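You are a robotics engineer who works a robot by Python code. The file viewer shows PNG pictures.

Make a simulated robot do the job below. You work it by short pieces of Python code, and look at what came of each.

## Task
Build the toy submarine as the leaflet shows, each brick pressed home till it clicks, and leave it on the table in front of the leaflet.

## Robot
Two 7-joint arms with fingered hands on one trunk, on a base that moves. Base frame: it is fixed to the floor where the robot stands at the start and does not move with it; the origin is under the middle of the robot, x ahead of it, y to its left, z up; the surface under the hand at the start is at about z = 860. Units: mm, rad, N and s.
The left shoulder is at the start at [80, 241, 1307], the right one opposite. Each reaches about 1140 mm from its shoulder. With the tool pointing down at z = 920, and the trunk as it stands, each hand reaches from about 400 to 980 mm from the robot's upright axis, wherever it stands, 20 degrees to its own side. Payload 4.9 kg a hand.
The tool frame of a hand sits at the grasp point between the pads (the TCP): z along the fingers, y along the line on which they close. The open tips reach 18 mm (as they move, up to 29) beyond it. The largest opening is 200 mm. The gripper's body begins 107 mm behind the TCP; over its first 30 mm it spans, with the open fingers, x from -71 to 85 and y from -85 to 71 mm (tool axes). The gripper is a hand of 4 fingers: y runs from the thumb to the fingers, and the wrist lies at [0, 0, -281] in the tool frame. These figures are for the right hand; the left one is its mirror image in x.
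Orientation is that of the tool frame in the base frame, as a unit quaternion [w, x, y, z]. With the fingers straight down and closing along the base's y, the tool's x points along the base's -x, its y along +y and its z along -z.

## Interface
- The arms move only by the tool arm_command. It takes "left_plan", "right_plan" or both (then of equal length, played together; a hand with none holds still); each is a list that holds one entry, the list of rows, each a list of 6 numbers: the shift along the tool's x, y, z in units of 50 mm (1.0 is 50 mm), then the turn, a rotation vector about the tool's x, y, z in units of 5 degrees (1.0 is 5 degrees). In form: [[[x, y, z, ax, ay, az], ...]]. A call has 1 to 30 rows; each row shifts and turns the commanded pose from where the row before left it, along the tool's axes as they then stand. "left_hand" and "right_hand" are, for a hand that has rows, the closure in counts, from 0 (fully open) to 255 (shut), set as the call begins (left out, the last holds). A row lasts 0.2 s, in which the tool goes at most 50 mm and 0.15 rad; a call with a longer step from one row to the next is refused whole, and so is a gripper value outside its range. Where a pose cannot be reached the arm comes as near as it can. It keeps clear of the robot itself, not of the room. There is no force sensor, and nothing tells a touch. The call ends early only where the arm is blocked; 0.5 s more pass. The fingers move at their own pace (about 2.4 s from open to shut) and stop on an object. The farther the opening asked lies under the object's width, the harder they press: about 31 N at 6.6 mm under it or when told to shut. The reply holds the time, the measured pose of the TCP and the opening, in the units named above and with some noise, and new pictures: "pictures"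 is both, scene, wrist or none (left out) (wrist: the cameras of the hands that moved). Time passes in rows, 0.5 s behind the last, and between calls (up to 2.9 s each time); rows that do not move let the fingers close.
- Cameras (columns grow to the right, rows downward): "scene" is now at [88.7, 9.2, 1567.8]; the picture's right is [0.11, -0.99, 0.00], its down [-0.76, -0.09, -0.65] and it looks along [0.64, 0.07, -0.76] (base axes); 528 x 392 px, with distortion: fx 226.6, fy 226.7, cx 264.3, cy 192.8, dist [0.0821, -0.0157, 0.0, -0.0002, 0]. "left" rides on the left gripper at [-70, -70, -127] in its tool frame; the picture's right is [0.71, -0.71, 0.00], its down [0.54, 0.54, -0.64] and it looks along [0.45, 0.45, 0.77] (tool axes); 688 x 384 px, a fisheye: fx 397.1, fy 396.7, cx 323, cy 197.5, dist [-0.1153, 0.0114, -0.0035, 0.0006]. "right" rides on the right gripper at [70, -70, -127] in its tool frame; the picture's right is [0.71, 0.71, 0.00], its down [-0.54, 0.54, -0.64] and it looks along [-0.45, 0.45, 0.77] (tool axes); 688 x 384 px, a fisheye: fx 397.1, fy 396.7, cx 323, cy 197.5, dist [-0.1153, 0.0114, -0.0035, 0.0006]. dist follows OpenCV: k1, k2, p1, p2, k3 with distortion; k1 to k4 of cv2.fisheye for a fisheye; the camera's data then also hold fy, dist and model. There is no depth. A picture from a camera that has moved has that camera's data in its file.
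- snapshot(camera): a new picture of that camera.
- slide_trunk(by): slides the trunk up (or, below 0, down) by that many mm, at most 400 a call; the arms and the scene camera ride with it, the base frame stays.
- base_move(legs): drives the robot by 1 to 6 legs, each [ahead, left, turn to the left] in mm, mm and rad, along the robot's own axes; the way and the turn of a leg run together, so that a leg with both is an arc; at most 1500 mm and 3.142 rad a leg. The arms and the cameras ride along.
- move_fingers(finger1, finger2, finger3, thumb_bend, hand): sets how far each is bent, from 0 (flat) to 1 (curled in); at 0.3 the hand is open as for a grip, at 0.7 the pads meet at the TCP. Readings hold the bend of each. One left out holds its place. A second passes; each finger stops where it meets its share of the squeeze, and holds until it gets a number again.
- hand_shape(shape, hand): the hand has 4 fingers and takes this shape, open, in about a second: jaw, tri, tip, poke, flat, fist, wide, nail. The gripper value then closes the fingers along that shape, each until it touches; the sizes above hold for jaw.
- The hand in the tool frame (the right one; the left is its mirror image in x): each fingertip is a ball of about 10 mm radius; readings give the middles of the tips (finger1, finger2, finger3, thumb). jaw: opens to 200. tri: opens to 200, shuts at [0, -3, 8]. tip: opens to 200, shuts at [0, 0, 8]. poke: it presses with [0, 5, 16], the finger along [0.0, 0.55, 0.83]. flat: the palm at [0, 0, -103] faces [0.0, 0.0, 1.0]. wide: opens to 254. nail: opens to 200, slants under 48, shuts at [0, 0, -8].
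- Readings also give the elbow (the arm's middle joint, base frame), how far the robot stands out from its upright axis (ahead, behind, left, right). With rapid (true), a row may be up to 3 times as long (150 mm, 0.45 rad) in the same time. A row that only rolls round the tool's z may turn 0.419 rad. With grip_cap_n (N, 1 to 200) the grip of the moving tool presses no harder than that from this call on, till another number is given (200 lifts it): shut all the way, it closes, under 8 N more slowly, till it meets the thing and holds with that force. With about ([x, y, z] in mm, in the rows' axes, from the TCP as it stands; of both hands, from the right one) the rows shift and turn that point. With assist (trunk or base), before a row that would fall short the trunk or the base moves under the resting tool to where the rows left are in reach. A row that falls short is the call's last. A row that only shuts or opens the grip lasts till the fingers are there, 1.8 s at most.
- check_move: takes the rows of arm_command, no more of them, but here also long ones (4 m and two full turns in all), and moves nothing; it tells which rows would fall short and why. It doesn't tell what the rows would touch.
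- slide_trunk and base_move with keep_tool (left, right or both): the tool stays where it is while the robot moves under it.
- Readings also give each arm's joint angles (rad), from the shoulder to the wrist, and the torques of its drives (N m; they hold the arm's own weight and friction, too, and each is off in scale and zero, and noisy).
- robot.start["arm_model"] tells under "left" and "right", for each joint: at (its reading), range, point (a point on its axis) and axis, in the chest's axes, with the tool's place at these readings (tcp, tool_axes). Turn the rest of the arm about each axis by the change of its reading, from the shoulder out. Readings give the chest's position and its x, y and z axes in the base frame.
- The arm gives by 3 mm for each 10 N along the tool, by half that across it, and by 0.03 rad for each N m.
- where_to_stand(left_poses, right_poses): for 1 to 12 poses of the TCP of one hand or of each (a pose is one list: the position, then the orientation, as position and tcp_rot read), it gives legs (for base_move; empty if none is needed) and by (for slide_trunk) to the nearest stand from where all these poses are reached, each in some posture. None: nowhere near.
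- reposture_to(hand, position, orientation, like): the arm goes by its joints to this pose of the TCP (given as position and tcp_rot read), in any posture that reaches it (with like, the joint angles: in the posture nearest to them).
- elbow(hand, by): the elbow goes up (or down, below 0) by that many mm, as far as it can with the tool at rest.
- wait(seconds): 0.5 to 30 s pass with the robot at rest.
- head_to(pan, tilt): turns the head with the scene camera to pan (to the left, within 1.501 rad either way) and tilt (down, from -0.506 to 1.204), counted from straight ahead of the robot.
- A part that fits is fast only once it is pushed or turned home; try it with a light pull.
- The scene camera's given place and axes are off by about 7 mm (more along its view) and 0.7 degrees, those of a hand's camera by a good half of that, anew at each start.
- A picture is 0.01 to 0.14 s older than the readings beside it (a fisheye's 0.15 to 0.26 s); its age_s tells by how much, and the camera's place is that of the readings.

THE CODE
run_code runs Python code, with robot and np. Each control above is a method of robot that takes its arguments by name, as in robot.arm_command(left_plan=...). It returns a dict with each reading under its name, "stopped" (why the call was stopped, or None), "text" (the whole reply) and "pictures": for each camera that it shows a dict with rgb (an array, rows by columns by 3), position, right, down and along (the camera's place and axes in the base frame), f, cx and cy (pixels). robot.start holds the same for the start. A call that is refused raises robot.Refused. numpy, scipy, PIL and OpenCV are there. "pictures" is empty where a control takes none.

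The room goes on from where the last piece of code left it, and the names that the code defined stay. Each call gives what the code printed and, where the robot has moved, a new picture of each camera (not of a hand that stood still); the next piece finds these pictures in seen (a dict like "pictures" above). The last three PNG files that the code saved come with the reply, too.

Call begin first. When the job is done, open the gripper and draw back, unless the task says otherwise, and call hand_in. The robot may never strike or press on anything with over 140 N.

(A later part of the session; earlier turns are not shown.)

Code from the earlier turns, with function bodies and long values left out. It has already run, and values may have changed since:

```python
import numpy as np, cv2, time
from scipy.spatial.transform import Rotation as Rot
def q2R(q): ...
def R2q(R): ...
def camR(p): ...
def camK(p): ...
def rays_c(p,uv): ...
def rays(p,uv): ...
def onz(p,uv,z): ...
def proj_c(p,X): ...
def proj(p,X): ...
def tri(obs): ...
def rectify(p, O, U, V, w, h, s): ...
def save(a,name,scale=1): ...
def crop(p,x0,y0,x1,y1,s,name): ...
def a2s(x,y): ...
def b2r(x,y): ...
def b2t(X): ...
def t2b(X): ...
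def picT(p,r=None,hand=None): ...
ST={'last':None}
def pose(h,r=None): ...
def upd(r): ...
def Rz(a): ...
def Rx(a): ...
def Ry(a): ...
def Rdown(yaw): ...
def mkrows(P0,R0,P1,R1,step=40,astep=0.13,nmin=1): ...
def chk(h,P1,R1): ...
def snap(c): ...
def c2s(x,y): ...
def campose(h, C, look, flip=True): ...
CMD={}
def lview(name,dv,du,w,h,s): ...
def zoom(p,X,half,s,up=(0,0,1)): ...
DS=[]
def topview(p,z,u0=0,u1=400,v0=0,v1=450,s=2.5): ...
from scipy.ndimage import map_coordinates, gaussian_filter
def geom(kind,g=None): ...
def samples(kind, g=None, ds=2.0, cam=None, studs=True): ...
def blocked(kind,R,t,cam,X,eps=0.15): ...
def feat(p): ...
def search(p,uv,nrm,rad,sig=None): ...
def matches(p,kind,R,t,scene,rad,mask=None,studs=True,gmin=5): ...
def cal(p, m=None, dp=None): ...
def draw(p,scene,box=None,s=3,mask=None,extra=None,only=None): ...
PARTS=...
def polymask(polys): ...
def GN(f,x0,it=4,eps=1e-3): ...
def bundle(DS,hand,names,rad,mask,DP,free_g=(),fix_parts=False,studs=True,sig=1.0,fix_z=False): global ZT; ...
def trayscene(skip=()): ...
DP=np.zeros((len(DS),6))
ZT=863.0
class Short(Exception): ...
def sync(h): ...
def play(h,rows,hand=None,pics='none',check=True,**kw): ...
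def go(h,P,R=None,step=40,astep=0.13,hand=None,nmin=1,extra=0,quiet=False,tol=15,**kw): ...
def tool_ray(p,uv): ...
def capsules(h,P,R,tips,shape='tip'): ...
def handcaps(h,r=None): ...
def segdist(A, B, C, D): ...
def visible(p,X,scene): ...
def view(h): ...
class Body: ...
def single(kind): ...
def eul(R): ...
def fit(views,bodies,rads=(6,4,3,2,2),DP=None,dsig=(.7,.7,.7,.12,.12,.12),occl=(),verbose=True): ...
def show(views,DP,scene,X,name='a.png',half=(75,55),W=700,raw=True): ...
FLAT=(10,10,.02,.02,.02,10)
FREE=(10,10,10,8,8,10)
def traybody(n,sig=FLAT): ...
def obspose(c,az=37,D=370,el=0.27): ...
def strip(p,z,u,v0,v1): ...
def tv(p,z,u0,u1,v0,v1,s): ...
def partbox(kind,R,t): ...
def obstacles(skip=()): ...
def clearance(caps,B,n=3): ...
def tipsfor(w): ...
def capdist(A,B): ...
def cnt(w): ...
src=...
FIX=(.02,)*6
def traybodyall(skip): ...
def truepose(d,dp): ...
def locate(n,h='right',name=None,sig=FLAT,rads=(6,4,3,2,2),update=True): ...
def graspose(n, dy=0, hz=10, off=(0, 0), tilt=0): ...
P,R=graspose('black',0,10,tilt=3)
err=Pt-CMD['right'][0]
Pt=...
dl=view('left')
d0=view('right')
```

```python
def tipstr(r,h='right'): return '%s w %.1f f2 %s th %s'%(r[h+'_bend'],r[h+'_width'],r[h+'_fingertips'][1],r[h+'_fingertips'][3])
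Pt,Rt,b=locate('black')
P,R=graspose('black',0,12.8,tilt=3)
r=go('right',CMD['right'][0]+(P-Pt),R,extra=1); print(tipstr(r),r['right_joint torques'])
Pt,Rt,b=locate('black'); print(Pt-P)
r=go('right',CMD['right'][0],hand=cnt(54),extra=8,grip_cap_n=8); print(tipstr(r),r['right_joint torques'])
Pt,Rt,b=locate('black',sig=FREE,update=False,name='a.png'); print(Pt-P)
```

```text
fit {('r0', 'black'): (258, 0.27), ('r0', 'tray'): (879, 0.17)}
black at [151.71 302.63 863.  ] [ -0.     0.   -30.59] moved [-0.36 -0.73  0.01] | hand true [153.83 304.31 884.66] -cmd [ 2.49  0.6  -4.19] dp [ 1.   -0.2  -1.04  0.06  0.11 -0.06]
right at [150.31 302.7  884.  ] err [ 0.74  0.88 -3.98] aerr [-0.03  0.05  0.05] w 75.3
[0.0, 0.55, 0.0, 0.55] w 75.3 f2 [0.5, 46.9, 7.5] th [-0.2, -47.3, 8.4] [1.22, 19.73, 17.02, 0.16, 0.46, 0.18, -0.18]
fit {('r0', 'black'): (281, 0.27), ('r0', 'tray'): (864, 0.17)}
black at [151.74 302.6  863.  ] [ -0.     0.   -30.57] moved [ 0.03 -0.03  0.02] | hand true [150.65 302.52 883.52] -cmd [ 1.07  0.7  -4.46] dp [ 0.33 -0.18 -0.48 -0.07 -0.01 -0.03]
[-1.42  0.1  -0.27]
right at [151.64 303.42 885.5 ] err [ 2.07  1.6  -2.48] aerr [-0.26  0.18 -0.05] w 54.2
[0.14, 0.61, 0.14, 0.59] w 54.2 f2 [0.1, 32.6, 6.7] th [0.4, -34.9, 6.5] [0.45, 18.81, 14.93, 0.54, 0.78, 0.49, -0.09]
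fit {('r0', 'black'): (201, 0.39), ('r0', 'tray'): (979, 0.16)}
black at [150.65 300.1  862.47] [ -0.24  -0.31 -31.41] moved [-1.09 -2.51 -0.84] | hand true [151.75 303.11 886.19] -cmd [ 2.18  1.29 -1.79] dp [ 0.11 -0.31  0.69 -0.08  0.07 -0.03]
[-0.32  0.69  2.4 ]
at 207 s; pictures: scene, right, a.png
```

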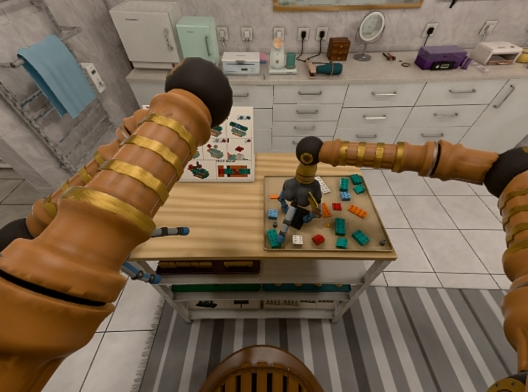

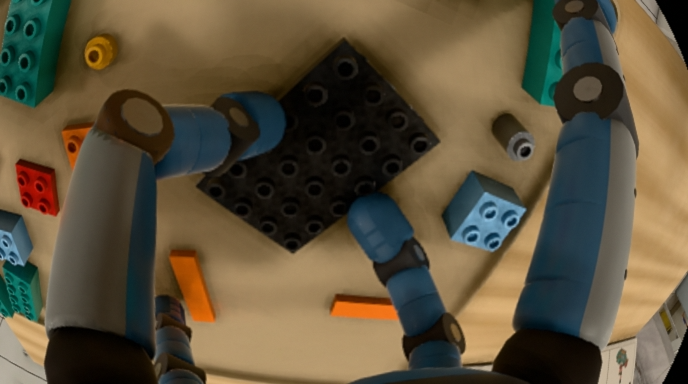

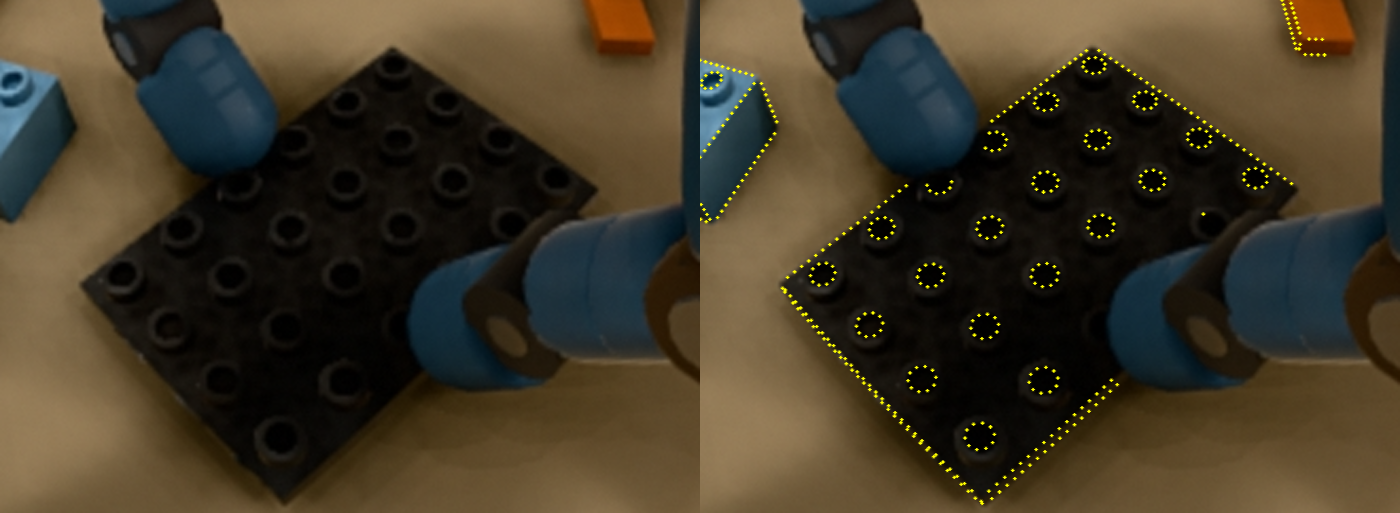

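```python
print(ST['last']['right_fingertips'])
r=go('right',CMD['right'][0]+[0,0,3],hand=cnt(76),extra=3); print(tipstr(r))
r=go('right',CMD['right'][0]+[0,0,30],extra=1)
for n in ('black','t24A'): locate(n)
r=go('right',[200,450,950],Rdown(-37))
```

```text
[[133.1, -0.2, -2.8], [0.1, 32.6, 6.7], [-133.0, -0.7, -3.1], [0.4, -34.9, 6.5]]
right at [151.72 302.38 887.2 ] err [ 2.14  0.56 -3.78] aerr [-0.14  0.17 -0.05] w 77.1
[0.0, 0.55, 0.0, 0.55] w 77.1 f2 [-0.3, 47.6, 7.3] th [-0.5, -48.0, 7.6]
right at [151.27 302.42 916.2 ] err [ 1.7   0.61 -4.78] aerr [-0.14  0.17 -0.05] w 77.1
fit {('r0', 'black'): (257, 0.25), ('r0', 'tray'): (955, 0.2)}
black at [150.33 299.89 863.  ] [ -0.     0.   -31.22] moved [-1.41 -2.71 -0.65] | hand true [152.13 302.46 916.4 ] -cmd [ 2.55  0.64 -4.58] dp [ 0.85  0.03  0.2  -0.05 -0.05 -0.08]
fit {('r0', 't24A'): (138, 0.13), ('r0', 'tray'): (1160, 0.19)}
t24A at [ 53.22 392.23 863.  ] [ 0.    0.   13.59] moved [-3.58  2.24 -2.08] | hand true [152.13 302.47 916.41] -cmd [ 2.55  0.66 -4.57] dp [ 0.85  0.05  0.21 -0.06 -0.04 -0.09]
right at [201.65 450.56 947.3 ] err [ 1.65  0.56 -2.7 ] aerr [-0.19  0.26  0.06] w 77.1
at 210 s; pictures: scene, right
```

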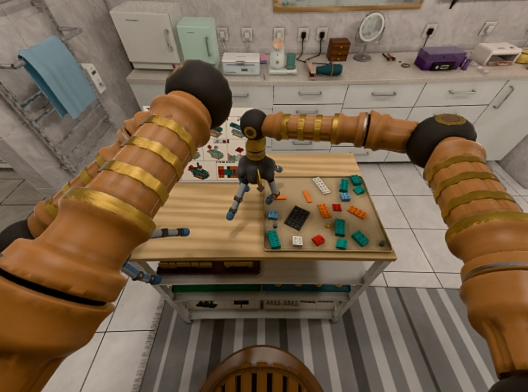

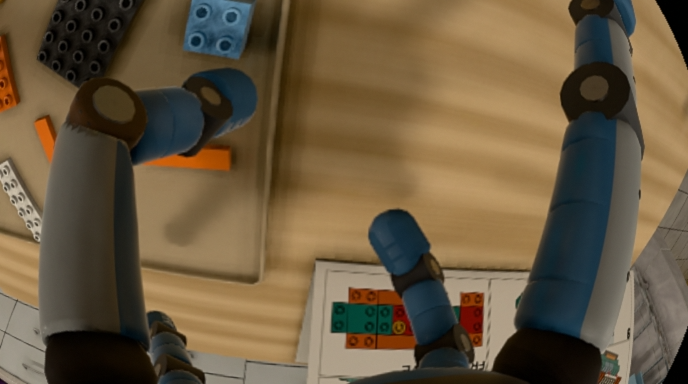

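```python
print(capdist(handcaps('left'),capsules('right',np.array([200,590,880.]),Rdown(-70),tipsfor(40))))
r=go('right',[200,590,900],Rdown(-70),hand=cnt(40),extra=3)
ims=[]
for z in (888,886,885,884,883,882,881,880,879,878,877,875):
    r=go('right',[200,590,z],extra=1,quiet=True)
    print(z,pose('right')[0],tipstr(r),r['right_joint torques'][:4],r['trunk travel left (down, up)'][0])
    if z in (888,883,879,875): ims.append(zoom(cal(view('left')),[200,590,880],(60,35),6))
r=go('right',[200,590,900])
save(np.vstack([np.hstack(ims[:2]),np.hstack(ims[2:])]),'a.png')
```

```text
87.32965568911813
right at [200.73 588.74 895.6 ] err [ 0.73 -1.26 -4.4 ] aerr [-0.26 -0.01 -0.17] w 40.5
888 [199.53 589.36 883.9 ] [0.0, 0.62, 0.0, 0.62] w 40.7 f2 [0.2, 29.9, 8.0] th [0.2, -29.9, 8.2] [1.87, 24.87, 16.79, -0.36] -325.0
886 [201.95 589.2  881.2 ] [0.0, 0.62, 0.0, 0.62] w 40.7 f2 [0.2, 29.9, 8.0] th [0.2, -29.9, 8.2] [1.46, 25.11, 17.04, -0.64] -325.0
885 [200.91 591.37 880.5 ] [0.0, 0.62, 0.0, 0.62] w 40.7 f2 [0.2, 29.9, 8.0] th [0.2, -29.9, 8.2] [1.02, 24.9, 17.02, -0.82] -325.0
884 [201.63 590.04 881.1 ] [0.0, 0.62, 0.0, 0.62] w 40.7 f2 [0.2, 29.9, 8.0] th [0.2, -29.9, 8.2] [1.02, 25.26, 16.72, -0.83] -325.0
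883 [202.   590.19 880.8 ] [0.0, 0.62, 0.0, 0.62] w 40.7 f2 [0.2, 29.9, 8.0] th [0.2, -29.9, 8.2] [1.23, 24.95, 16.54, -1.09] -325.0
882 [201.24 591.61 878.7 ] [0.0, 0.62, 0.0, 0.62] w 41.3 f2 [0.2, 29.9, 8.0] th [0.7, -28.6, 8.0] [1.54, 23.87, 15.23, -0.18] -325.0
881 [201.15 591.57 878.8 ] [0.0, 0.62, 0.0, 0.62] w 40.8 f2 [0.2, 29.9, 8.0] th [0.7, -28.6, 8.0] [0.87, 22.65, 13.96, -0.59] -325.0
880 [201.43 591.68 878.7 ] [0.0, 0.62, 0.0, 0.62] w 41.1 f2 [0.2, 29.9, 8.0] th [-0.2, -29.6, 6.8] [0.86, 21.69, 13.38, 0.19] -325.0
879 [201.34 591.65 878.8 ] [0.0, 0.62, 0.0, 0.62] w 40.0 f2 [0.2, 29.9, 8.0] th [-0.2, -29.6, 6.8] [0.62, 20.7, 12.25, -0.75] -325.0
878 [201.53 591.72 878.4 ] [0.0, 0.62, 0.0, 0.61] w 42.5 f2 [0.2, 29.9, 8.0] th [-0.2, -29.6, 6.8] [0.68, 20.25, 11.95, -1.11] -325.0
877 [202.5  591.12 879.5 ] [0.0, 0.62, 0.0, 0.63] w 38.1 f2 [0.2, 29.9, 8.0] th [-0.5, -29.9, 9.1] [-0.01, 19.67, 11.29, -0.5] -325.0
875 [203.26 591.95 878.8 ] [0.0, 0.62, 0.0, 0.61] w 41.1 f2 [0.3, 29.4, 8.1] th [0.0, -30.9, 9.1] [0.93, 18.29, 8.9, -0.68] -325.0
right at [201.74 591.16 896.8 ] err [ 1.74  1.16 -3.2 ] aerr [-0.26 -0.01 -0.01] w 41.2
at 221 s; pictures: scene, right, a.png
```

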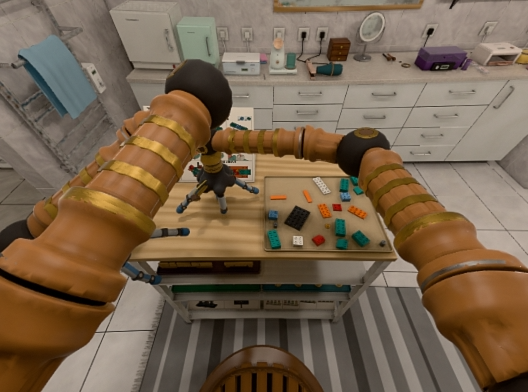

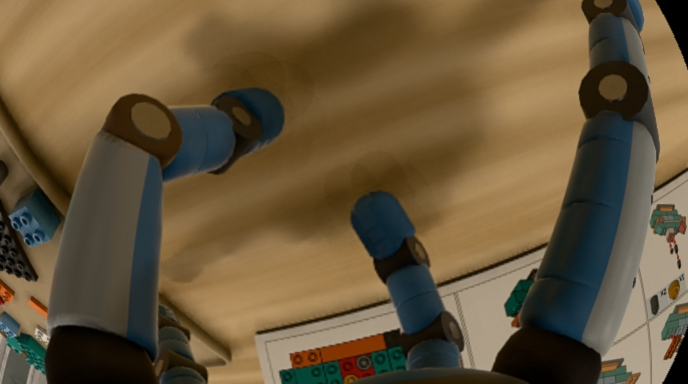

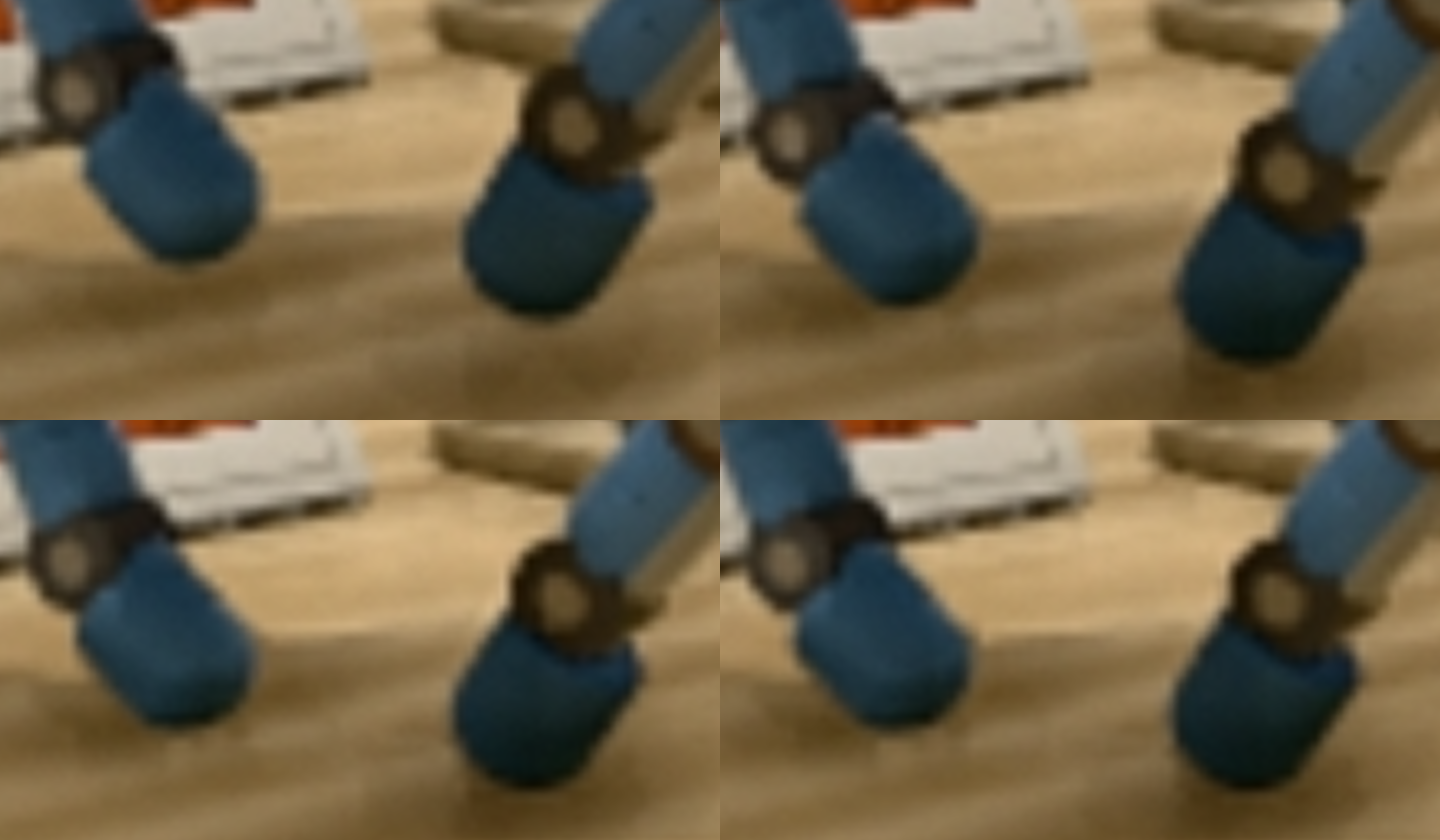

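```python
def sweep(pa,pb,u0,u1,v0,v1,zs):
    out=[]
    for z in zs:
        A,B=[rectify(p,[u1,v1,z],[0,-1,0],[-1,0,0],v1-v0,u1-u0,2).astype(float).mean(2) for p in (pa,pb)]
        A,B=[gaussian_filter(x,1.5)-gaussian_filter(x,8) for x in (A,B)]
        out.append((A*B).sum()/np.sqrt((A*A).sum()*(B*B).sum()))
    return np.array(out)
zs=np.arange(854,866,1.)
c=lambda i:cal(DS[i],dp=DP[i])
print(zs)
# table's far right corner / right edge seen from several views
for i in (3,4,10): print(i,c(i)['position'])
print(sweep(c(3),c(10),385,440,60,200,zs)); print(sweep(c(3),c(0),385,440,120,200,zs)); print(sweep(c(8),c(0),385,440,250,330,zs)); print(sweep(c(8),c(9),385,440,230,300,zs))
save(np.hstack([tv(c(i),860,370,560,-30,130,3) for i in (3,10,9)]),'a.png')
```

```text
[854. 855. 856. 857. 858. 859. 860. 861. 862. 863. 864. 865.]
3 [ 220.08  193.23 1063.71]
4 [ 251.9   251.31 1074.37]
10 [ 223.01   59.34 1064.52]
[0.75 0.78 0.81 0.83 0.84 0.85 0.84 0.83 0.82 0.8  0.79 0.77]
[0.14 0.23 0.33 0.32 0.26 0.19 0.17 0.17 0.16 0.12 0.1  0.09]
[-0.05  0.12  0.24  0.25  0.09 -0.05  0.08  0.29  0.29  0.3   0.3   0.29]
[-0.1  -0.11 -0.1  -0.06  0.    0.08  0.17  0.13  0.13  0.17  0.16  0.15]
at 221 s; pictures: a.png
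```

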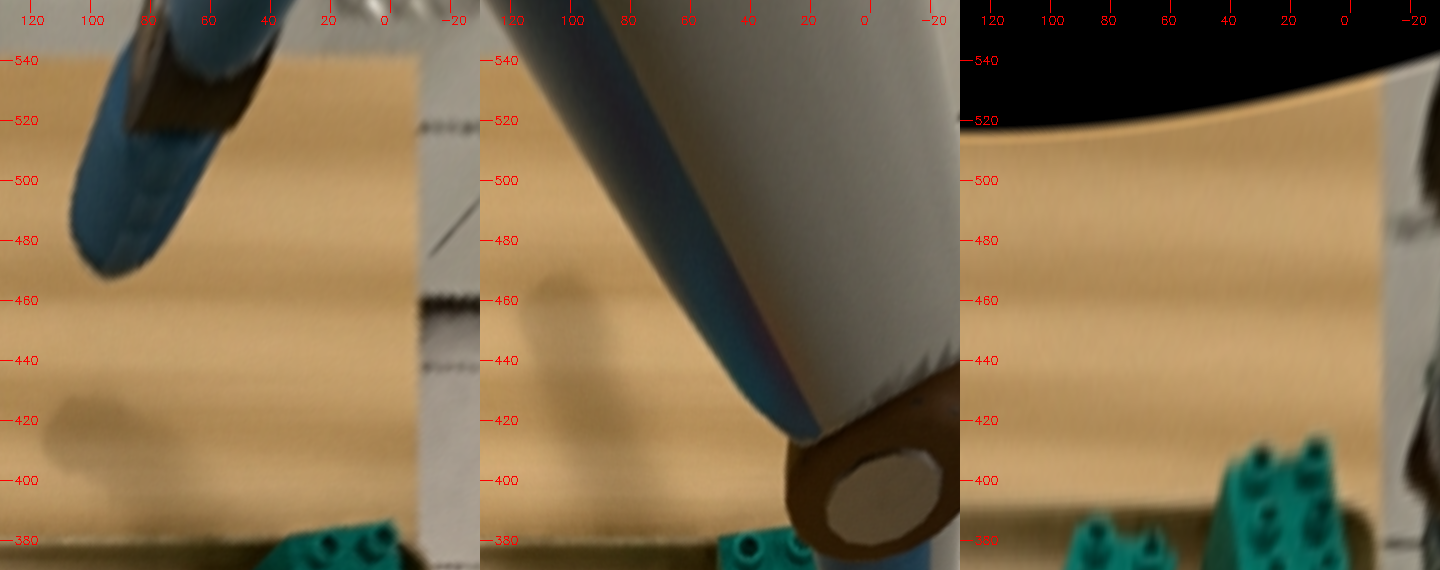

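```python
r=go('right',[150,300,940],Rdown(-31))
def mf(h='right',**k):
    r=upd(robot.move_fingers(hand=h,**k)); print(k,r[h+'_bend'],r[h+'_width'],r[h+'_fingertips'],r['time_s']); return r
r=mf(finger1=0.488,finger3=0.488,finger2=0.552,thumb_bend=0.552)
r=upd(robot.wait(seconds=1)); print(r['right_fingertips'])
r=mf(finger1=0.512,finger3=0.512,finger2=0.576,thumb_bend=0.576)
r=mf(finger1=0.488,finger3=0.488,finger2=0.552,thumb_bend=0.552)
print(r['text'])
```

```text
right at [152.15 299.55 939.9 ] err [ 2.15 -0.45 -0.1 ] aerr [0.12 0.1  0.21] w 40.1
{'finger1': 0.488, 'finger3': 0.488, 'finger2': 0.552, 'thumb_bend': 0.552} [0.14, 0.6, 0.21, 0.56] 125.3 [[133.5, 0.3, -2.4], [0.2, 35.4, 7.1], [-122.8, 0.8, 3.3], [0.1, -44.1, 7.7]] 224.5
[[116.2, -0.4, 7.1], [-0.1, 45.5, 8.1], [-109.4, -0.5, 10.6], [0.0, -47.5, 7.6]]
{'finger1': 0.512, 'finger3': 0.512, 'finger2': 0.576, 'thumb_bend': 0.576} [0.35, 0.57, 0.35, 0.57] 90.9 [[97.5, -0.4, 13.0], [0.1, 42.3, 7.6], [-96.5, 0.1, 14.6], [0.0, -42.3, 7.8]] 226.8
{'finger1': 0.488, 'finger3': 0.488, 'finger2': 0.552, 'thumb_bend': 0.552} [0.39, 0.55, 0.34, 0.55] 84.1 [[87.0, 0.4, 13.1], [-0.2, 46.2, 8.3], [-98.4, 0.0, 12.8], [-0.2, -47.6, 7.6]] 228.1
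time_s: 228.1
left_position: [749.7, 509.9, 944.2]
left_tcp_rot: [0.232, 0.948, -0.111, 0.187]
left_width: 199.9
left_shape: jaw
left_bend: [0.3, 0.3, 0.3, 0.3]
left_fingertips: [[-110.5, -0.2, 8.1], [0.8, 109.6, 7.9], [110.2, 0.6, 8.6], [0.2, -110.3, 8.6]]
left_joint angles: [-0.393, 1.775, 2.122, 2.503, -1.038, -1.644, 2.676]
left_joint torques: [-3.19, 25.86, -0.17, -3.09, 0.34, -1.2, -0.23]
left_elbow: [714.8, 282.9, 1373.0]
right_position: [718.4, 25.5, 940.3]
right_tcp_rot: [-0.001, 0.436, 0.9, -0.002]
right_width: 84.1
right_shape: fingers
right_bend: [0.39, 0.55, 0.34, 0.55]
right_fingertips: [[87.0, 0.4, 13.1], [-0.2, 46.2, 8.3], [-98.4, 0.0, 12.8], [-0.2, -47.6, 7.6]]
right_joint angles: [0.703, 1.541, -1.766, 1.93, 1.491, -1.407, 0.195]
right_joint torques: [1.17, 20.45, 17.36, -1.26, 0.35, 0.11, -0.12]
right_elbow: [444.5, -261.9, 1280.9]
trunk travel left (down, up): [-321.0, 519.0]
robot x, y, heading: [204.3, 363.0, -0.369]
stands out: [700.0, 304.0, 492.0, 578.0]
chest position: [187.0, 369.6, 1306.3]
chest axes: [[0.9321, -0.3619, 0.0149], [0.362, 0.9322, 0.0006], [-0.0141, 0.0049, 0.9999]]
head pan, tilt: [0.002, 0.852]
at 228 s; pictures: scene, right
```

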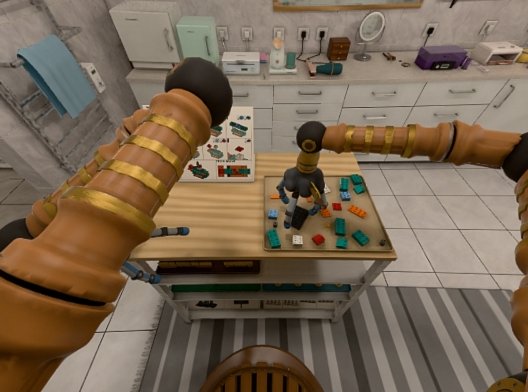

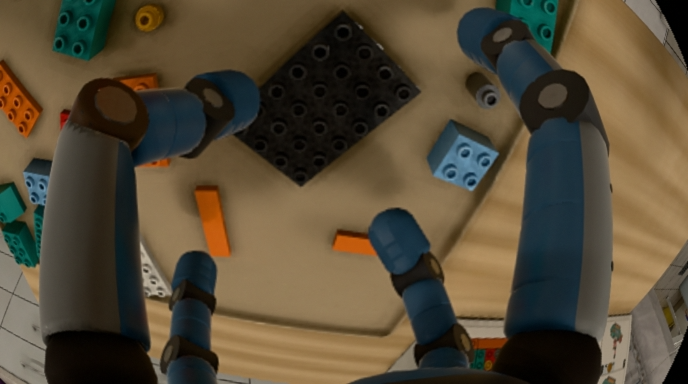

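```python
for i in range(3):
    r=upd(robot.wait(seconds=2)); print(r['right_bend'],r['right_fingertips'])
r=mf(finger1=0.488,finger3=0.488,finger2=0.552,thumb_bend=0.552)
for i in range(3):
    r=upd(robot.wait(seconds=2)); print(r['right_bend'],r['right_fingertips'])
```

```text
[0.42, 0.55, 0.34, 0.55] [[79.5, 0.1, 13.0], [-0.2, 46.2, 8.3], [-98.4, 0.0, 12.8], [-0.2, -47.6, 7.6]]
[0.42, 0.55, 0.34, 0.55] [[79.5, 0.1, 13.0], [-0.2, 46.2, 8.3], [-98.4, 0.0, 12.8], [-0.2, -47.6, 7.6]]
[0.42, 0.55, 0.34, 0.55] [[79.5, 0.1, 13.0], [-0.2, 46.2, 8.3], [-98.4, 0.0, 12.8], [-0.2, -47.6, 7.6]]
{'finger1': 0.488, 'finger3': 0.488, 'finger2': 0.552, 'thumb_bend': 0.552} [0.44, 0.55, 0.36, 0.55] 72.4 [[74.1, -0.3, 11.1], [-0.2, 46.2, 8.3], [-92.4, 0.2, 12.4], [-0.2, -47.6, 7.6]] 235.3
[0.48, 0.55, 0.4, 0.55] [[64.9, 0.3, 7.8], [-0.2, 46.2, 8.3], [-83.1, -0.2, 12.7], [-0.2, -47.6, 7.6]]
[0.48, 0.55, 0.41, 0.55] [[64.9, 0.3, 7.8], [-0.2, 46.2, 8.3], [-81.5, 0.3, 13.0], [-0.2, -47.6, 7.6]]
[0.48, 0.55, 0.41, 0.55] [[64.9, 0.3, 7.8], [-0.2, 46.2, 8.3], [-81.5, 0.3, 13.0], [-0.2, -47.6, 7.6]]
at 241 s; pictures: scene, right
```

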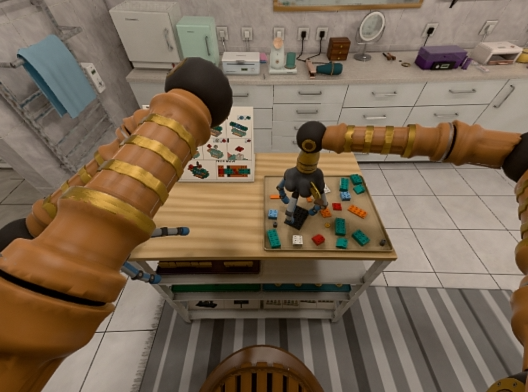

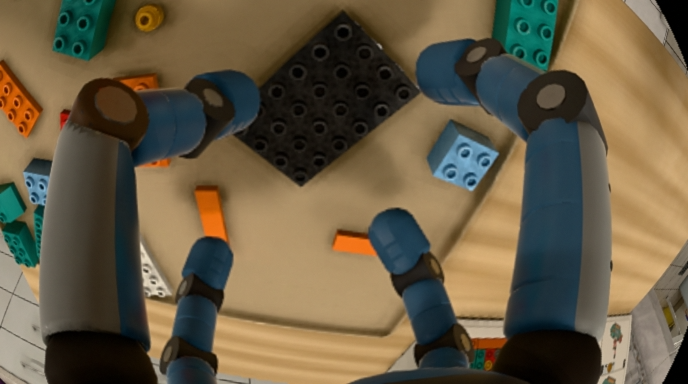

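```python
r=go('right',CMD['right'][0],grip_cap_n=200,quiet=True)
for a,b in ((0.488,0.552),(0.512,0.576),(0.488,0.552),(0.,0.62),(0.,0.64),(0,0.66)):
    r=mf(finger1=a,finger3=a,finger2=b,thumb_bend=b)
    r=upd(robot.wait(seconds=2)); print('   ',r['right_bend'],r['right_fingertips'])
```

```text
{'finger1': 0.488, 'finger3': 0.488, 'finger2': 0.552, 'thumb_bend': 0.552} [0.48, 0.55, 0.48, 0.55] 65.1 [[64.9, 0.3, 7.8], [-0.2, 46.2, 8.3], [-64.6, -0.5, 8.0], [-0.2, -47.6, 7.6]] 242.8
    [0.48, 0.55, 0.48, 0.55] [[64.9, 0.3, 7.8], [-0.2, 46.2, 8.3], [-64.6, -0.5, 8.0], [-0.2, -47.6, 7.6]]
{'finger1': 0.512, 'finger3': 0.512, 'finger2': 0.576, 'thumb_bend': 0.576} [0.51, 0.57, 0.51, 0.57] 56.3 [[56.8, -0.2, 8.1], [0.1, 42.4, 8.3], [-57.7, -1.1, 9.6], [-0.4, -42.3, 7.3]] 245.7
    [0.51, 0.57, 0.51, 0.57] [[56.8, -0.2, 8.1], [0.1, 42.4, 8.3], [-57.7, -1.1, 9.6], [-0.4, -42.3, 7.3]]
{'finger1': 0.488, 'finger3': 0.488, 'finger2': 0.552, 'thumb_bend': 0.552} [0.48, 0.55, 0.48, 0.55] 64.5 [[65.0, -0.7, 8.5], [-0.1, 46.9, 7.8], [-63.6, -0.6, 7.6], [0.0, -46.9, 8.2]] 248.6
    [0.48, 0.55, 0.48, 0.55] [[65.0, -0.7, 8.5], [-0.1, 46.9, 7.8], [-63.6, -0.6, 7.6], [0.0, -46.9, 8.2]]
{'finger1': 0.0, 'finger3': 0.0, 'finger2': 0.62, 'thumb_bend': 0.62} [0.23, 0.62, 0.23, 0.62] 110.0 [[121.2, -0.8, -0.9], [-0.1, 30.4, 8.3], [-121.0, -0.7, -1.3], [1.1, -29.8, 8.4]] 251.9
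    [0.01, 0.62, 0.0, 0.62] [[139.9, 0.2, -9.9], [-0.1, 30.4, 8.3], [-140.0, 0.4, -9.5], [1.1, -29.8, 8.4]]
{'finger1': 0.0, 'finger3': 0.0, 'finger2': 0.64, 'thumb_bend': 0.64} [0.01, 0.64, 0.0, 0.64] 128.3 [[139.9, 0.2, -9.9], [0.2, 24.3, 7.8], [-140.0, 0.4, -9.5], [-0.3, -24.4, 8.7]] 254.7
    [0.01, 0.64, 0.0, 0.64] [[139.9, 0.2, -9.9], [0.2, 24.3, 7.8], [-140.0, 0.4, -9.5], [-0.3, -24.4, 8.7]]
{'finger1': 0, 'finger3': 0, 'finger2': 0.66, 'thumb_bend': 0.66} [0.01, 0.66, 0.0, 0.66] 127.9 [[139.9, 0.2, -9.9], [0.8, 20.6, 7.9], [-140.0, 0.4, -9.5], [-0.3, -19.9, 8.4]] 257.6
    [0.01, 0.66, 0.0, 0.66] [[139.9, 0.2, -9.9], [0.8, 20.6, 7.9], [-140.0, 0.4, -9.5], [-0.3, -19.9, 8.4]]
at 260 s; pictures: scene, right
```

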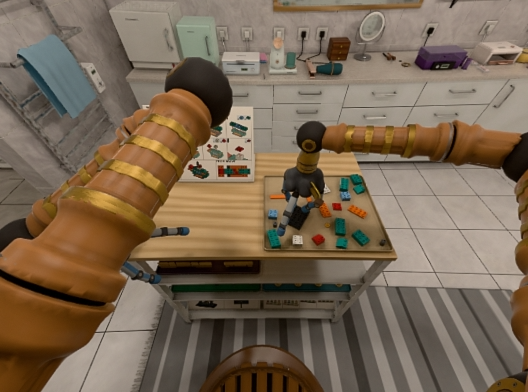

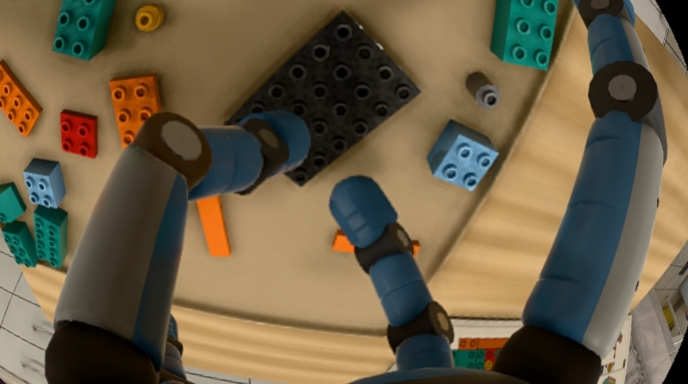

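```python
src=r'''
def bend(r): return float(0.3+(110-r)/250)
def pinch(r2,rt=None,h='right',wait=0,quiet=False):
    rt=r2 if rt is None else rt
    r=upd(robot.move_fingers(hand=h,finger2=bend(r2),thumb_bend=bend(rt)))
    if wait: r=upd(robot.wait(seconds=wait))
    if not quiet: print('pinch',r2,rt,tipstr(r,h),r[h+'_joint torques'][:4])
    return r
def tipstr(r,h='right'): return '%s f2 %s th %s'%(r[h+'_bend'],r[h+'_fingertips'][1],r[h+'_fingertips'][3])
def tipsfor(w): return np.array([[140,0,-9.7],[0,w/2+10,8],[-140,0,-9.7],[0,-w/2-10,8]])
'''
open('h9.py','w').write(src); exec(src)
pinch(48,wait=1)
P,R=graspose('black',0,12.8,tilt=4.5)
print(clearance(capsules('right',P,R,tipsfor(76)),obstacles(['black'])))
r=go('right',P+[0,0,15],R,extra=1); Pt,Rt,b=locate('black')
r=go('right',CMD['right'][0]+(P+[0,0,3]-Pt),R,extra=1,step=6); Pt,Rt,b=locate('black'); print(Pt-P,r['right_joint torques'])
r=go('right',CMD['right'][0]+(P-Pt),R,extra=1,step=6); Pt,Rt,b=locate('black'); print(Pt-P,r['right_joint torques'])
```

```text
pinch 48 48 [0.01, 0.54, 0.0, 0.54] f2 [0.2, 50.3, 7.8] th [0.0, -50.0, 7.7] [1.3, 20.28, 17.2, -0.94]
[(7.3, 't24A', 'f1'), (11.2, 'tileB', 'f3'), (18.7, 'blueA', 'f2')]
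right at [152.55 301.3  895.  ] err [ 1.69  1.73 -3.78] aerr [-0.24  0.1   0.02] w 134.6
fit {('r0', 'black'): (287, 0.25), ('r0', 'tray'): (927, 0.17)}
black at [150.3  299.96 863.  ] [ -0.     0.   -31.13] moved [-0.02  0.07  0.08] | hand true [154.07 300.21 894.98] -cmd [ 3.21  0.64 -3.8 ] dp [ 1.51 -1.1  -0.02  0.    0.01  0.05]
right at [148.48 299.65 887.  ] err [ 0.82  0.72 -3.57] aerr [-0.25 -0.01  0.02] w 134.6
fit {('r0', 'black'): (257, 0.23), ('r0', 'tray'): (872, 0.16)}
black at [150.29 300.   863.  ] [ -0.     0.   -31.15] moved [-0.01  0.04 -0.01] | hand true [150.02 298.83 889.28] -cmd [ 2.37 -0.1  -1.3 ] dp [ 1.55 -0.82  2.28  0.03  0.13 -0.09]
[-0.84 -0.74  5.5 ] [0.8, 20.2, 17.48, -0.03, 0.41, 0.15, -0.12]
right at [149.68 301.28 884.6 ] err [ 1.18  1.61 -0.47] aerr [-0.04 -0.14  0.01] w 134.6
fit {('r0', 'black'): (277, 0.26), ('r0', 'tray'): (852, 0.17)}
black at [150.3  299.98 863.  ] [ -0.     0.   -31.18] moved [ 0.01 -0.02 -0.03] | hand true [150.8  300.28 884.31] -cmd [ 2.31  0.61 -0.76] dp [ 1.13 -1.   -0.29 -0.01  0.02  0.06]
[-0.06  0.71  0.54] [1.59, 18.33, 12.67, -0.71, 0.25, -0.29, -0.13]
at 264 s; pictures: scene, right
```

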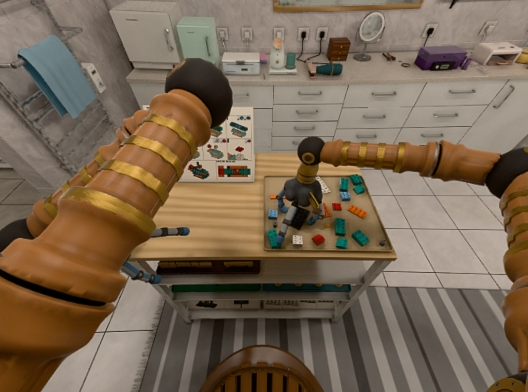

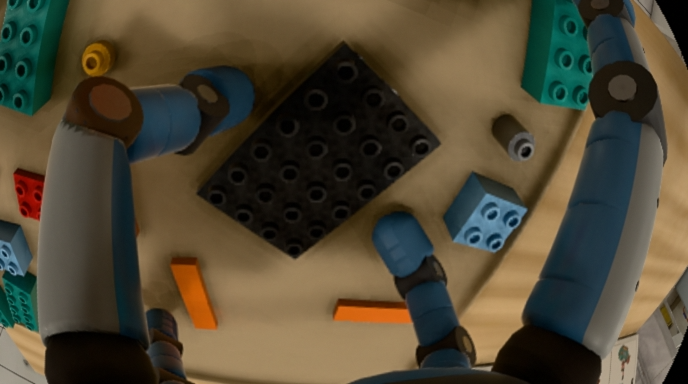

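```python
def where(n=None):
    d=view('right'); DPv=fit([d],[traybodyall([])],(5,3,2,2),verbose=False); return truepose(d,DPv[0])
print(where()[0]-P); upd(robot.wait(seconds=1)); print(where()[0]-P,ST['last']['right_joint torques'])
for dz in (8,-3):
    r=go('right',CMD['right'][0]+[0,0,dz],quiet=True)
    for i in range(4):
        print(dz,ST['last']['time_s'],where()[0]-P,pose('right')[0]-P,ST['last']['right_joint torques'][:4],ST['last']['trunk travel left (down, up)'][0]); upd(robot.wait(seconds=0.5))
```

```text
[-0.07  0.72  0.53]
[0.26 0.93 0.68] [1.54, 18.21, 12.37, -0.89, 0.32, -0.37, -0.18]
8 265.7 [-0.37 -0.36  3.35] [-0.4   1.05  4.72] [0.67, 20.75, 16.97, 0.28] -321.0
8 266.2 [-0.76  0.32  5.18] [-0.44  1.14  4.82] [1.17, 20.6, 16.99, -0.04] -321.0
8 266.7 [-0.67  0.24  5.24] [-0.44  1.14  4.92] [1.3, 20.44, 17.02, 0.06] -321.0
8 267.2 [-0.7   0.34  5.22] [-0.47  1.23  4.92] [1.25, 20.17, 16.96, 0.04] -321.0
-3 268.3 [-0.98 -0.03  1.29] [-0.46  0.92  1.72] [0.81, 20.55, 16.9, 0.18] -321.0
-3 268.8 [-1.68  0.54  0.33] [-0.59  0.98  1.82] [1.36, 20.69, 16.96, -0.18] -321.0
-3 269.3 [-1.68  0.53  0.43] [-0.59  0.98  1.92] [1.09, 20.25, 17.07, 0.08] -321.0
-3 269.8 [-1.68  0.54  0.33] [-0.59  0.98  1.82] [1.12, 20.52, 17.24, 0.12] -321.0
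at 270 s; pictures: scene
```

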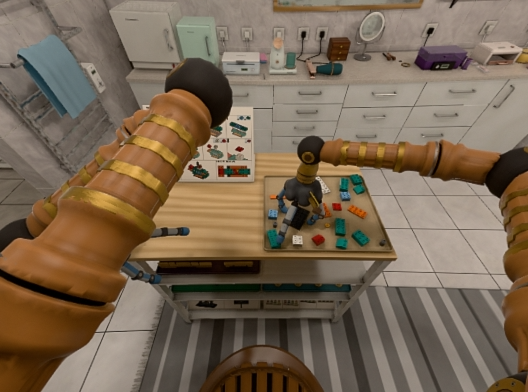

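```python
def settle(t=0.5): return upd(robot.wait(seconds=t))
for rr in (46,44,42.5,41,39.5):
    pinch(rr); settle()
    Pt,Rt,b=locate('black',sig=FREE,update=False,name='a.png'); print('   hand-P',Pt-P,tipstr(ST['last']))
```

```text
pinch 46 46 [0.02, 0.55, 0.0, 0.55] f2 [0.2, 47.3, 8.2] th [0.1, -46.7, 8.3] [1.03, 20.47, 16.97, 0.14]
fit {('r0', 'black'): (253, 0.27), ('r0', 'tray'): (876, 0.15)}
black at [150.5  300.05 862.7 ] [ -0.01  -0.05 -31.18] moved [ 0.2   0.07 -0.  ] | hand true [149.18 300.13 884.08] -cmd [ 0.69  0.46 -6.  ] dp [-1.09 -0.42 -1.52  0.01  0.12 -0.08]
   hand-P [-1.68  0.56  0.3 ] [0.02, 0.55, 0.0, 0.55] f2 [0.2, 47.3, 8.2] th [0.1, -46.7, 8.3]
pinch 44 44 [0.02, 0.56, 0.0, 0.56] f2 [0.0, 45.1, 8.5] th [0.7, -45.2, 7.8] [0.98, 20.6, 17.12, 0.12]
fit {('r0', 'black'): (290, 0.27), ('r0', 'tray'): (891, 0.16)}
black at [150.47 300.03 862.75] [ -0.01  -0.03 -31.16] moved [0.17 0.05 0.02] | hand true [149.18 300.12 884.08] -cmd [ 0.69  0.45 -5.99] dp [-1.09 -0.43 -1.52  0.01  0.12 -0.08]
   hand-P [-1.68  0.55  0.31] [0.02, 0.56, 0.0, 0.56] f2 [0.0, 45.1, 8.5] th [0.7, -45.2, 7.8]
pinch 42.5 42.5 [0.02, 0.56, 0.0, 0.56] f2 [0.0, 45.1, 8.5] th [0.7, -45.2, 7.8] [1.11, 20.29, 17.03, 0.09]
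fit {('r0', 'black'): (259, 0.25), ('r0', 'tray'): (892, 0.16)}
black at [150.46 300.03 862.76] [ -0.05  -0.03 -31.18] moved [0.16 0.05 0.  ] | hand true [149.18 300.12 884.08] -cmd [ 0.69  0.45 -5.99] dp [-1.09 -0.43 -1.52  0.01  0.12 -0.08]
   hand-P [-1.68  0.55  0.31] [0.02, 0.56, 0.0, 0.56] f2 [0.0, 45.1, 8.5] th [0.7, -45.2, 7.8]
pinch 41 41 [0.02, 0.57, 0.0, 0.57] f2 [-0.1, 42.7, 8.1] th [-0.4, -41.6, 7.9] [1.37, 20.34, 17.09, 0.06]
fit {('r0', 'black'): (247, 0.24), ('r0', 'tray'): (928, 0.16)}
black at [150.48 300.04 862.73] [ -0.02  -0.04 -31.17] moved [0.18 0.06 0.01] | hand true [149.19 300.12 884.08] -cmd [ 0.69  0.45 -5.99] dp [-1.09 -0.43 -1.52  0.01  0.12 -0.08]
   hand-P [-1.68  0.55  0.3 ] [0.02, 0.57, 0.0, 0.57] f2 [-0.1, 42.7, 8.1] th [-0.4, -41.6, 7.9]
pinch 39.5 39.5 [0.02, 0.58, 0.0, 0.57] f2 [-0.1, 39.1, 8.0] th [-0.2, -40.3, 8.6] [1.4, 20.52, 17.02, 0.23]
fit {('r0', 'black'): (252, 0.25), ('r0', 'tray'): (938, 0.17)}
black at [150.43 300.   862.81] [ -0.02  -0.02 -31.18] moved [ 0.13  0.03 -0.  ] | hand true [149.19 300.11 884.08] -cmd [ 0.7   0.45 -5.99] dp [-1.09 -0.43 -1.52  0.01  0.12 -0.08]
   hand-P [-1.67  0.54  0.31] [0.02, 0.58, 0.0, 0.57] f2 [-0.1, 39.1, 8.0] th [-0.2, -40.3, 8.6]
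at 277 s; pictures: scene, a.png
```

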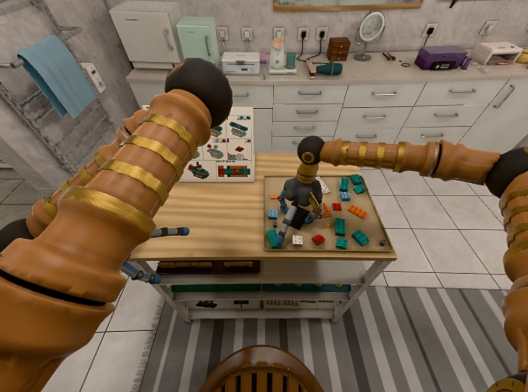

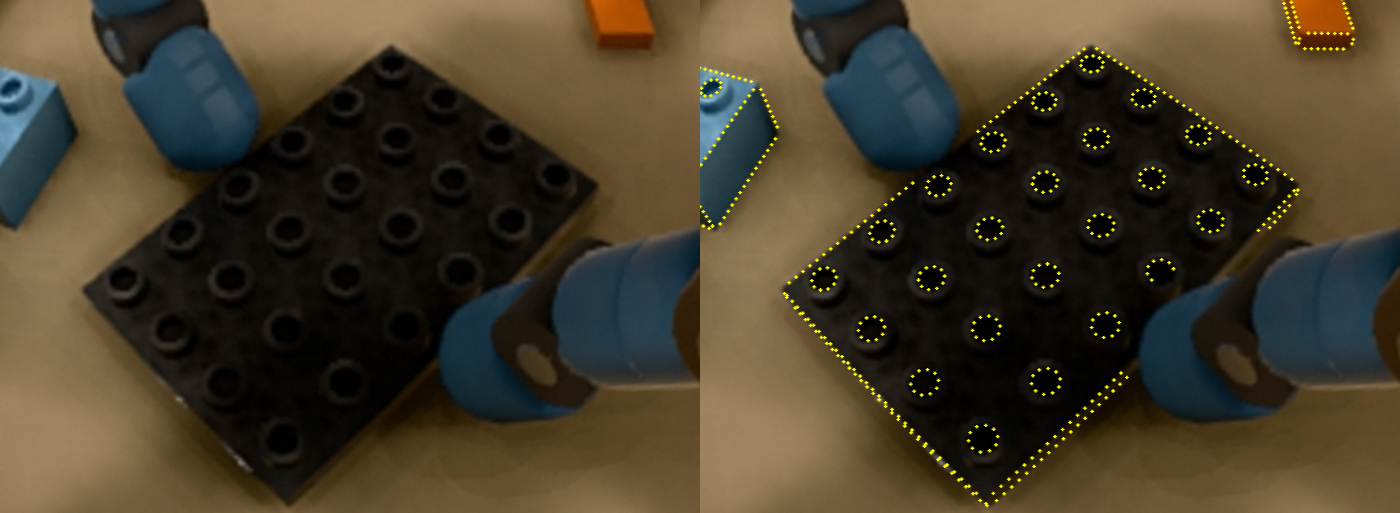

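```python
for rr in (37.3,):
    pinch(rr); settle()
    Pt,Rt,b=locate('black',sig=FREE,update=False,name='a.png'); print('   hand-P',Pt-P,tipstr(ST['last']),ST['last']['right_joint torques'])
```

```text
pinch 37.3 37.3 [0.02, 0.59, 0.0, 0.59] f2 [0.0, 38.5, 8.2] th [0.2, -36.1, 9.0] [0.92, 20.28, 16.46, -0.17]
fit {('r0', 'black'): (212, 0.24), ('r0', 'tray'): (1004, 0.16)}
black at [150.42 300.05 862.82] [ -0.07  -0.05 -31.2 ] moved [ 0.12  0.08 -0.02] | hand true [151.12 300.24 885.43] -cmd [ 2.63  0.57 -4.65] dp [ 0.67 -0.7  -1.17 -0.01  0.1  -0.08]
   hand-P [0.26 0.67 1.65] [0.02, 0.59, 0.0, 0.59] f2 [0.0, 38.5, 8.2] th [0.2, -36.1, 9.0] [1.05, 20.28, 16.6, -0.11, 0.48, 0.18, -0.13]
at 279 s; pictures: scene, a.png
```

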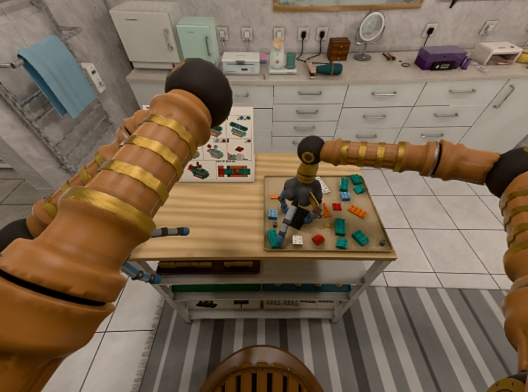

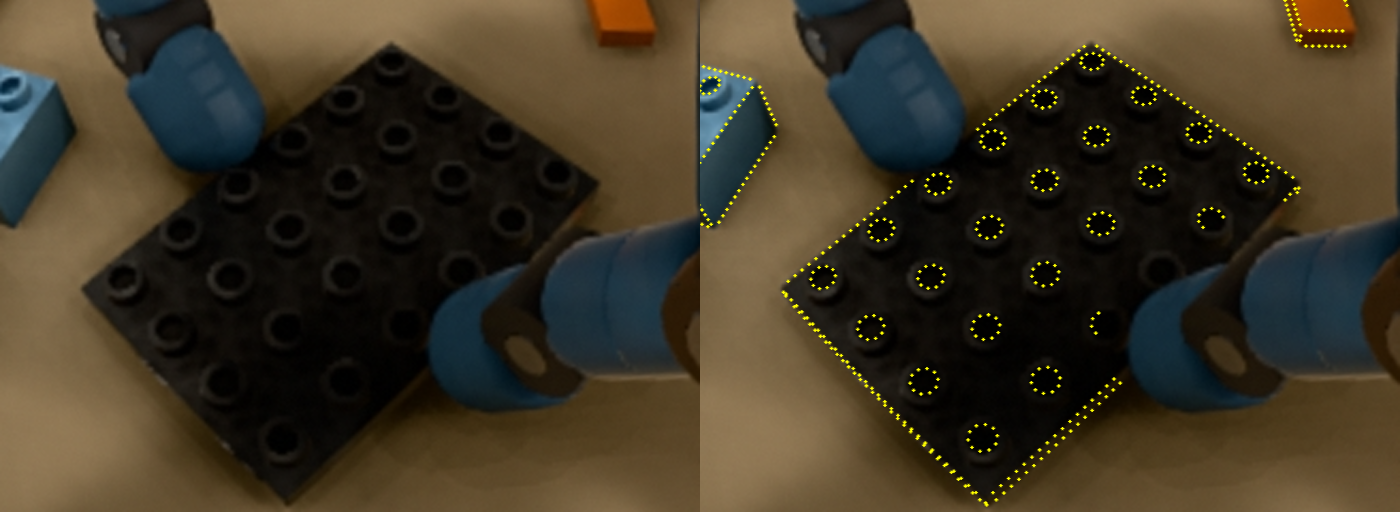

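```python
pinch(46,wait=0.5)
src=r'''
def servo(n,P,R=None,tol=0.5,it=4,zw=1.0):
    # bring the true TCP to P, judged against the tray
    for k in range(it):
        settle(); Pt,Rt=where(); e=P-Pt
        if np.abs(e*[1,1,zw]).max()<tol: break
        if k==it-1: break
        go('right',CMD['right'][0]+e*(1 if np.linalg.norm(e)>3 else 0.7),R,step=8,quiet=True)
    print('servo',k,'true-P',Pt-P,ST['last']['right_joint torques'][:4]); return Pt,Rt
def settle(t=0.5): return upd(robot.wait(seconds=t))
def where():
    d=view('right'); DPv=fit([d],[traybodyall([])],(5,3,2,2),verbose=False); return truepose(d,DPv[0])
'''
open('h10.py','w').write(src); exec(src)
P,R=graspose('black',0,13.2,off=(8,0),tilt=4.5)
print(clearance(capsules('right',P,R,tipsfor(76)),obstacles(['black'])))
r=go('right',CMD['right'][0]+[0,0,3],quiet=True)
servo('black',P,R,it=6)
for rr in (40,37.5,35):
    pinch(rr); settle()
    Pt,Rt,b=locate('black',sig=FREE,update=False,name='a.png'); print('   hand-P',Pt-P,tipstr(ST['last']),ST['last']['right_joint torques'])
```

```text
pinch 46 46 [0.02, 0.55, 0.0, 0.55] f2 [0.3, 47.3, 8.2] th [-0.4, -46.9, 7.6] [1.13, 20.42, 17.18, -0.05]
[(8.4, 't24A', 'f1'), (15.9, 'tileB', 'f3'), (25.3, 'blueA', 'f2')]
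servo 5 true-P [-0.53  1.29  0.23] [1.37, 20.31, 15.42, -0.21]
pinch 40 40 [0.02, 0.57, 0.0, 0.57] f2 [-0.6, 43.0, 8.6] th [0.1, -41.7, 8.3] [1.26, 20.35, 15.59, -0.21]
fit {('r0', 'black'): (271, 0.24), ('r0', 'tray'): (902, 0.17)}
black at [150.4  300.02 862.84] [ -0.03  -0.08 -31.21] moved [ 0.1   0.05 -0.03] | hand true [157.28 296.83 884.42] -cmd [ 2.06  0.87 -3.21] dp [ 1.46 -0.37 -0.48 -0.    0.06 -0.08]
   hand-P [-0.4   1.32  0.24] [0.02, 0.57, 0.0, 0.57] f2 [-0.6, 43.0, 8.6] th [0.1, -41.7, 8.3] [1.29, 20.29, 15.96, -0.32, 0.47, -0.17, -0.13]
pinch 37.5 37.5 [0.02, 0.59, 0.0, 0.58] f2 [0.1, 37.8, 7.1] th [0.1, -37.8, 7.9] [1.51, 19.89, 15.1, -0.26]
fit {('r0', 'black'): (219, 0.28), ('r0', 'tray'): (949, 0.15)}
black at [150.93 300.9  862.75] [  0.01   0.01 -31.  ] moved [0.63 0.92 0.18] | hand true [156.38 297.34 885.66] -cmd [ 1.16  1.38 -1.96] dp [ 0.59  0.05  0.26  0.04  0.08 -0.05]
   hand-P [-1.3   1.83  1.48] [0.02, 0.59, 0.0, 0.58] f2 [0.1, 37.8, 7.1] th [0.1, -37.8, 7.9] [1.46, 19.84, 15.03, -0.19, 0.48, -0.17, -0.16]
pinch 35 35 [0.02, 0.59, 0.0, 0.59] f2 [0.3, 36.9, 7.9] th [-0.5, -35.0, 7.6] [1.27, 19.43, 13.56, -0.98]
fit {('r0', 'black'): (221, 0.29), ('r0', 'tray'): (963, 0.16)}
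black at [150.87 300.84 862.81] [  0.04  -0.02 -31.07] moved [0.57 0.87 0.11] | hand true [155.42 295.53 887.  ] -cmd [ 0.2  -0.43 -0.62] dp [ 0.09 -1.26 -0.5  -0.03  0.12 -0.04]
   hand-P [-2.26  0.02  2.83] [0.02, 0.59, 0.0, 0.59] f2 [0.3, 36.9, 7.9] th [-0.5, -35.0, 7.6] [1.39, 18.94, 13.62, -0.94, 0.06, 0.08, -0.16]
at 291 s; pictures: scene, right, a.png
```

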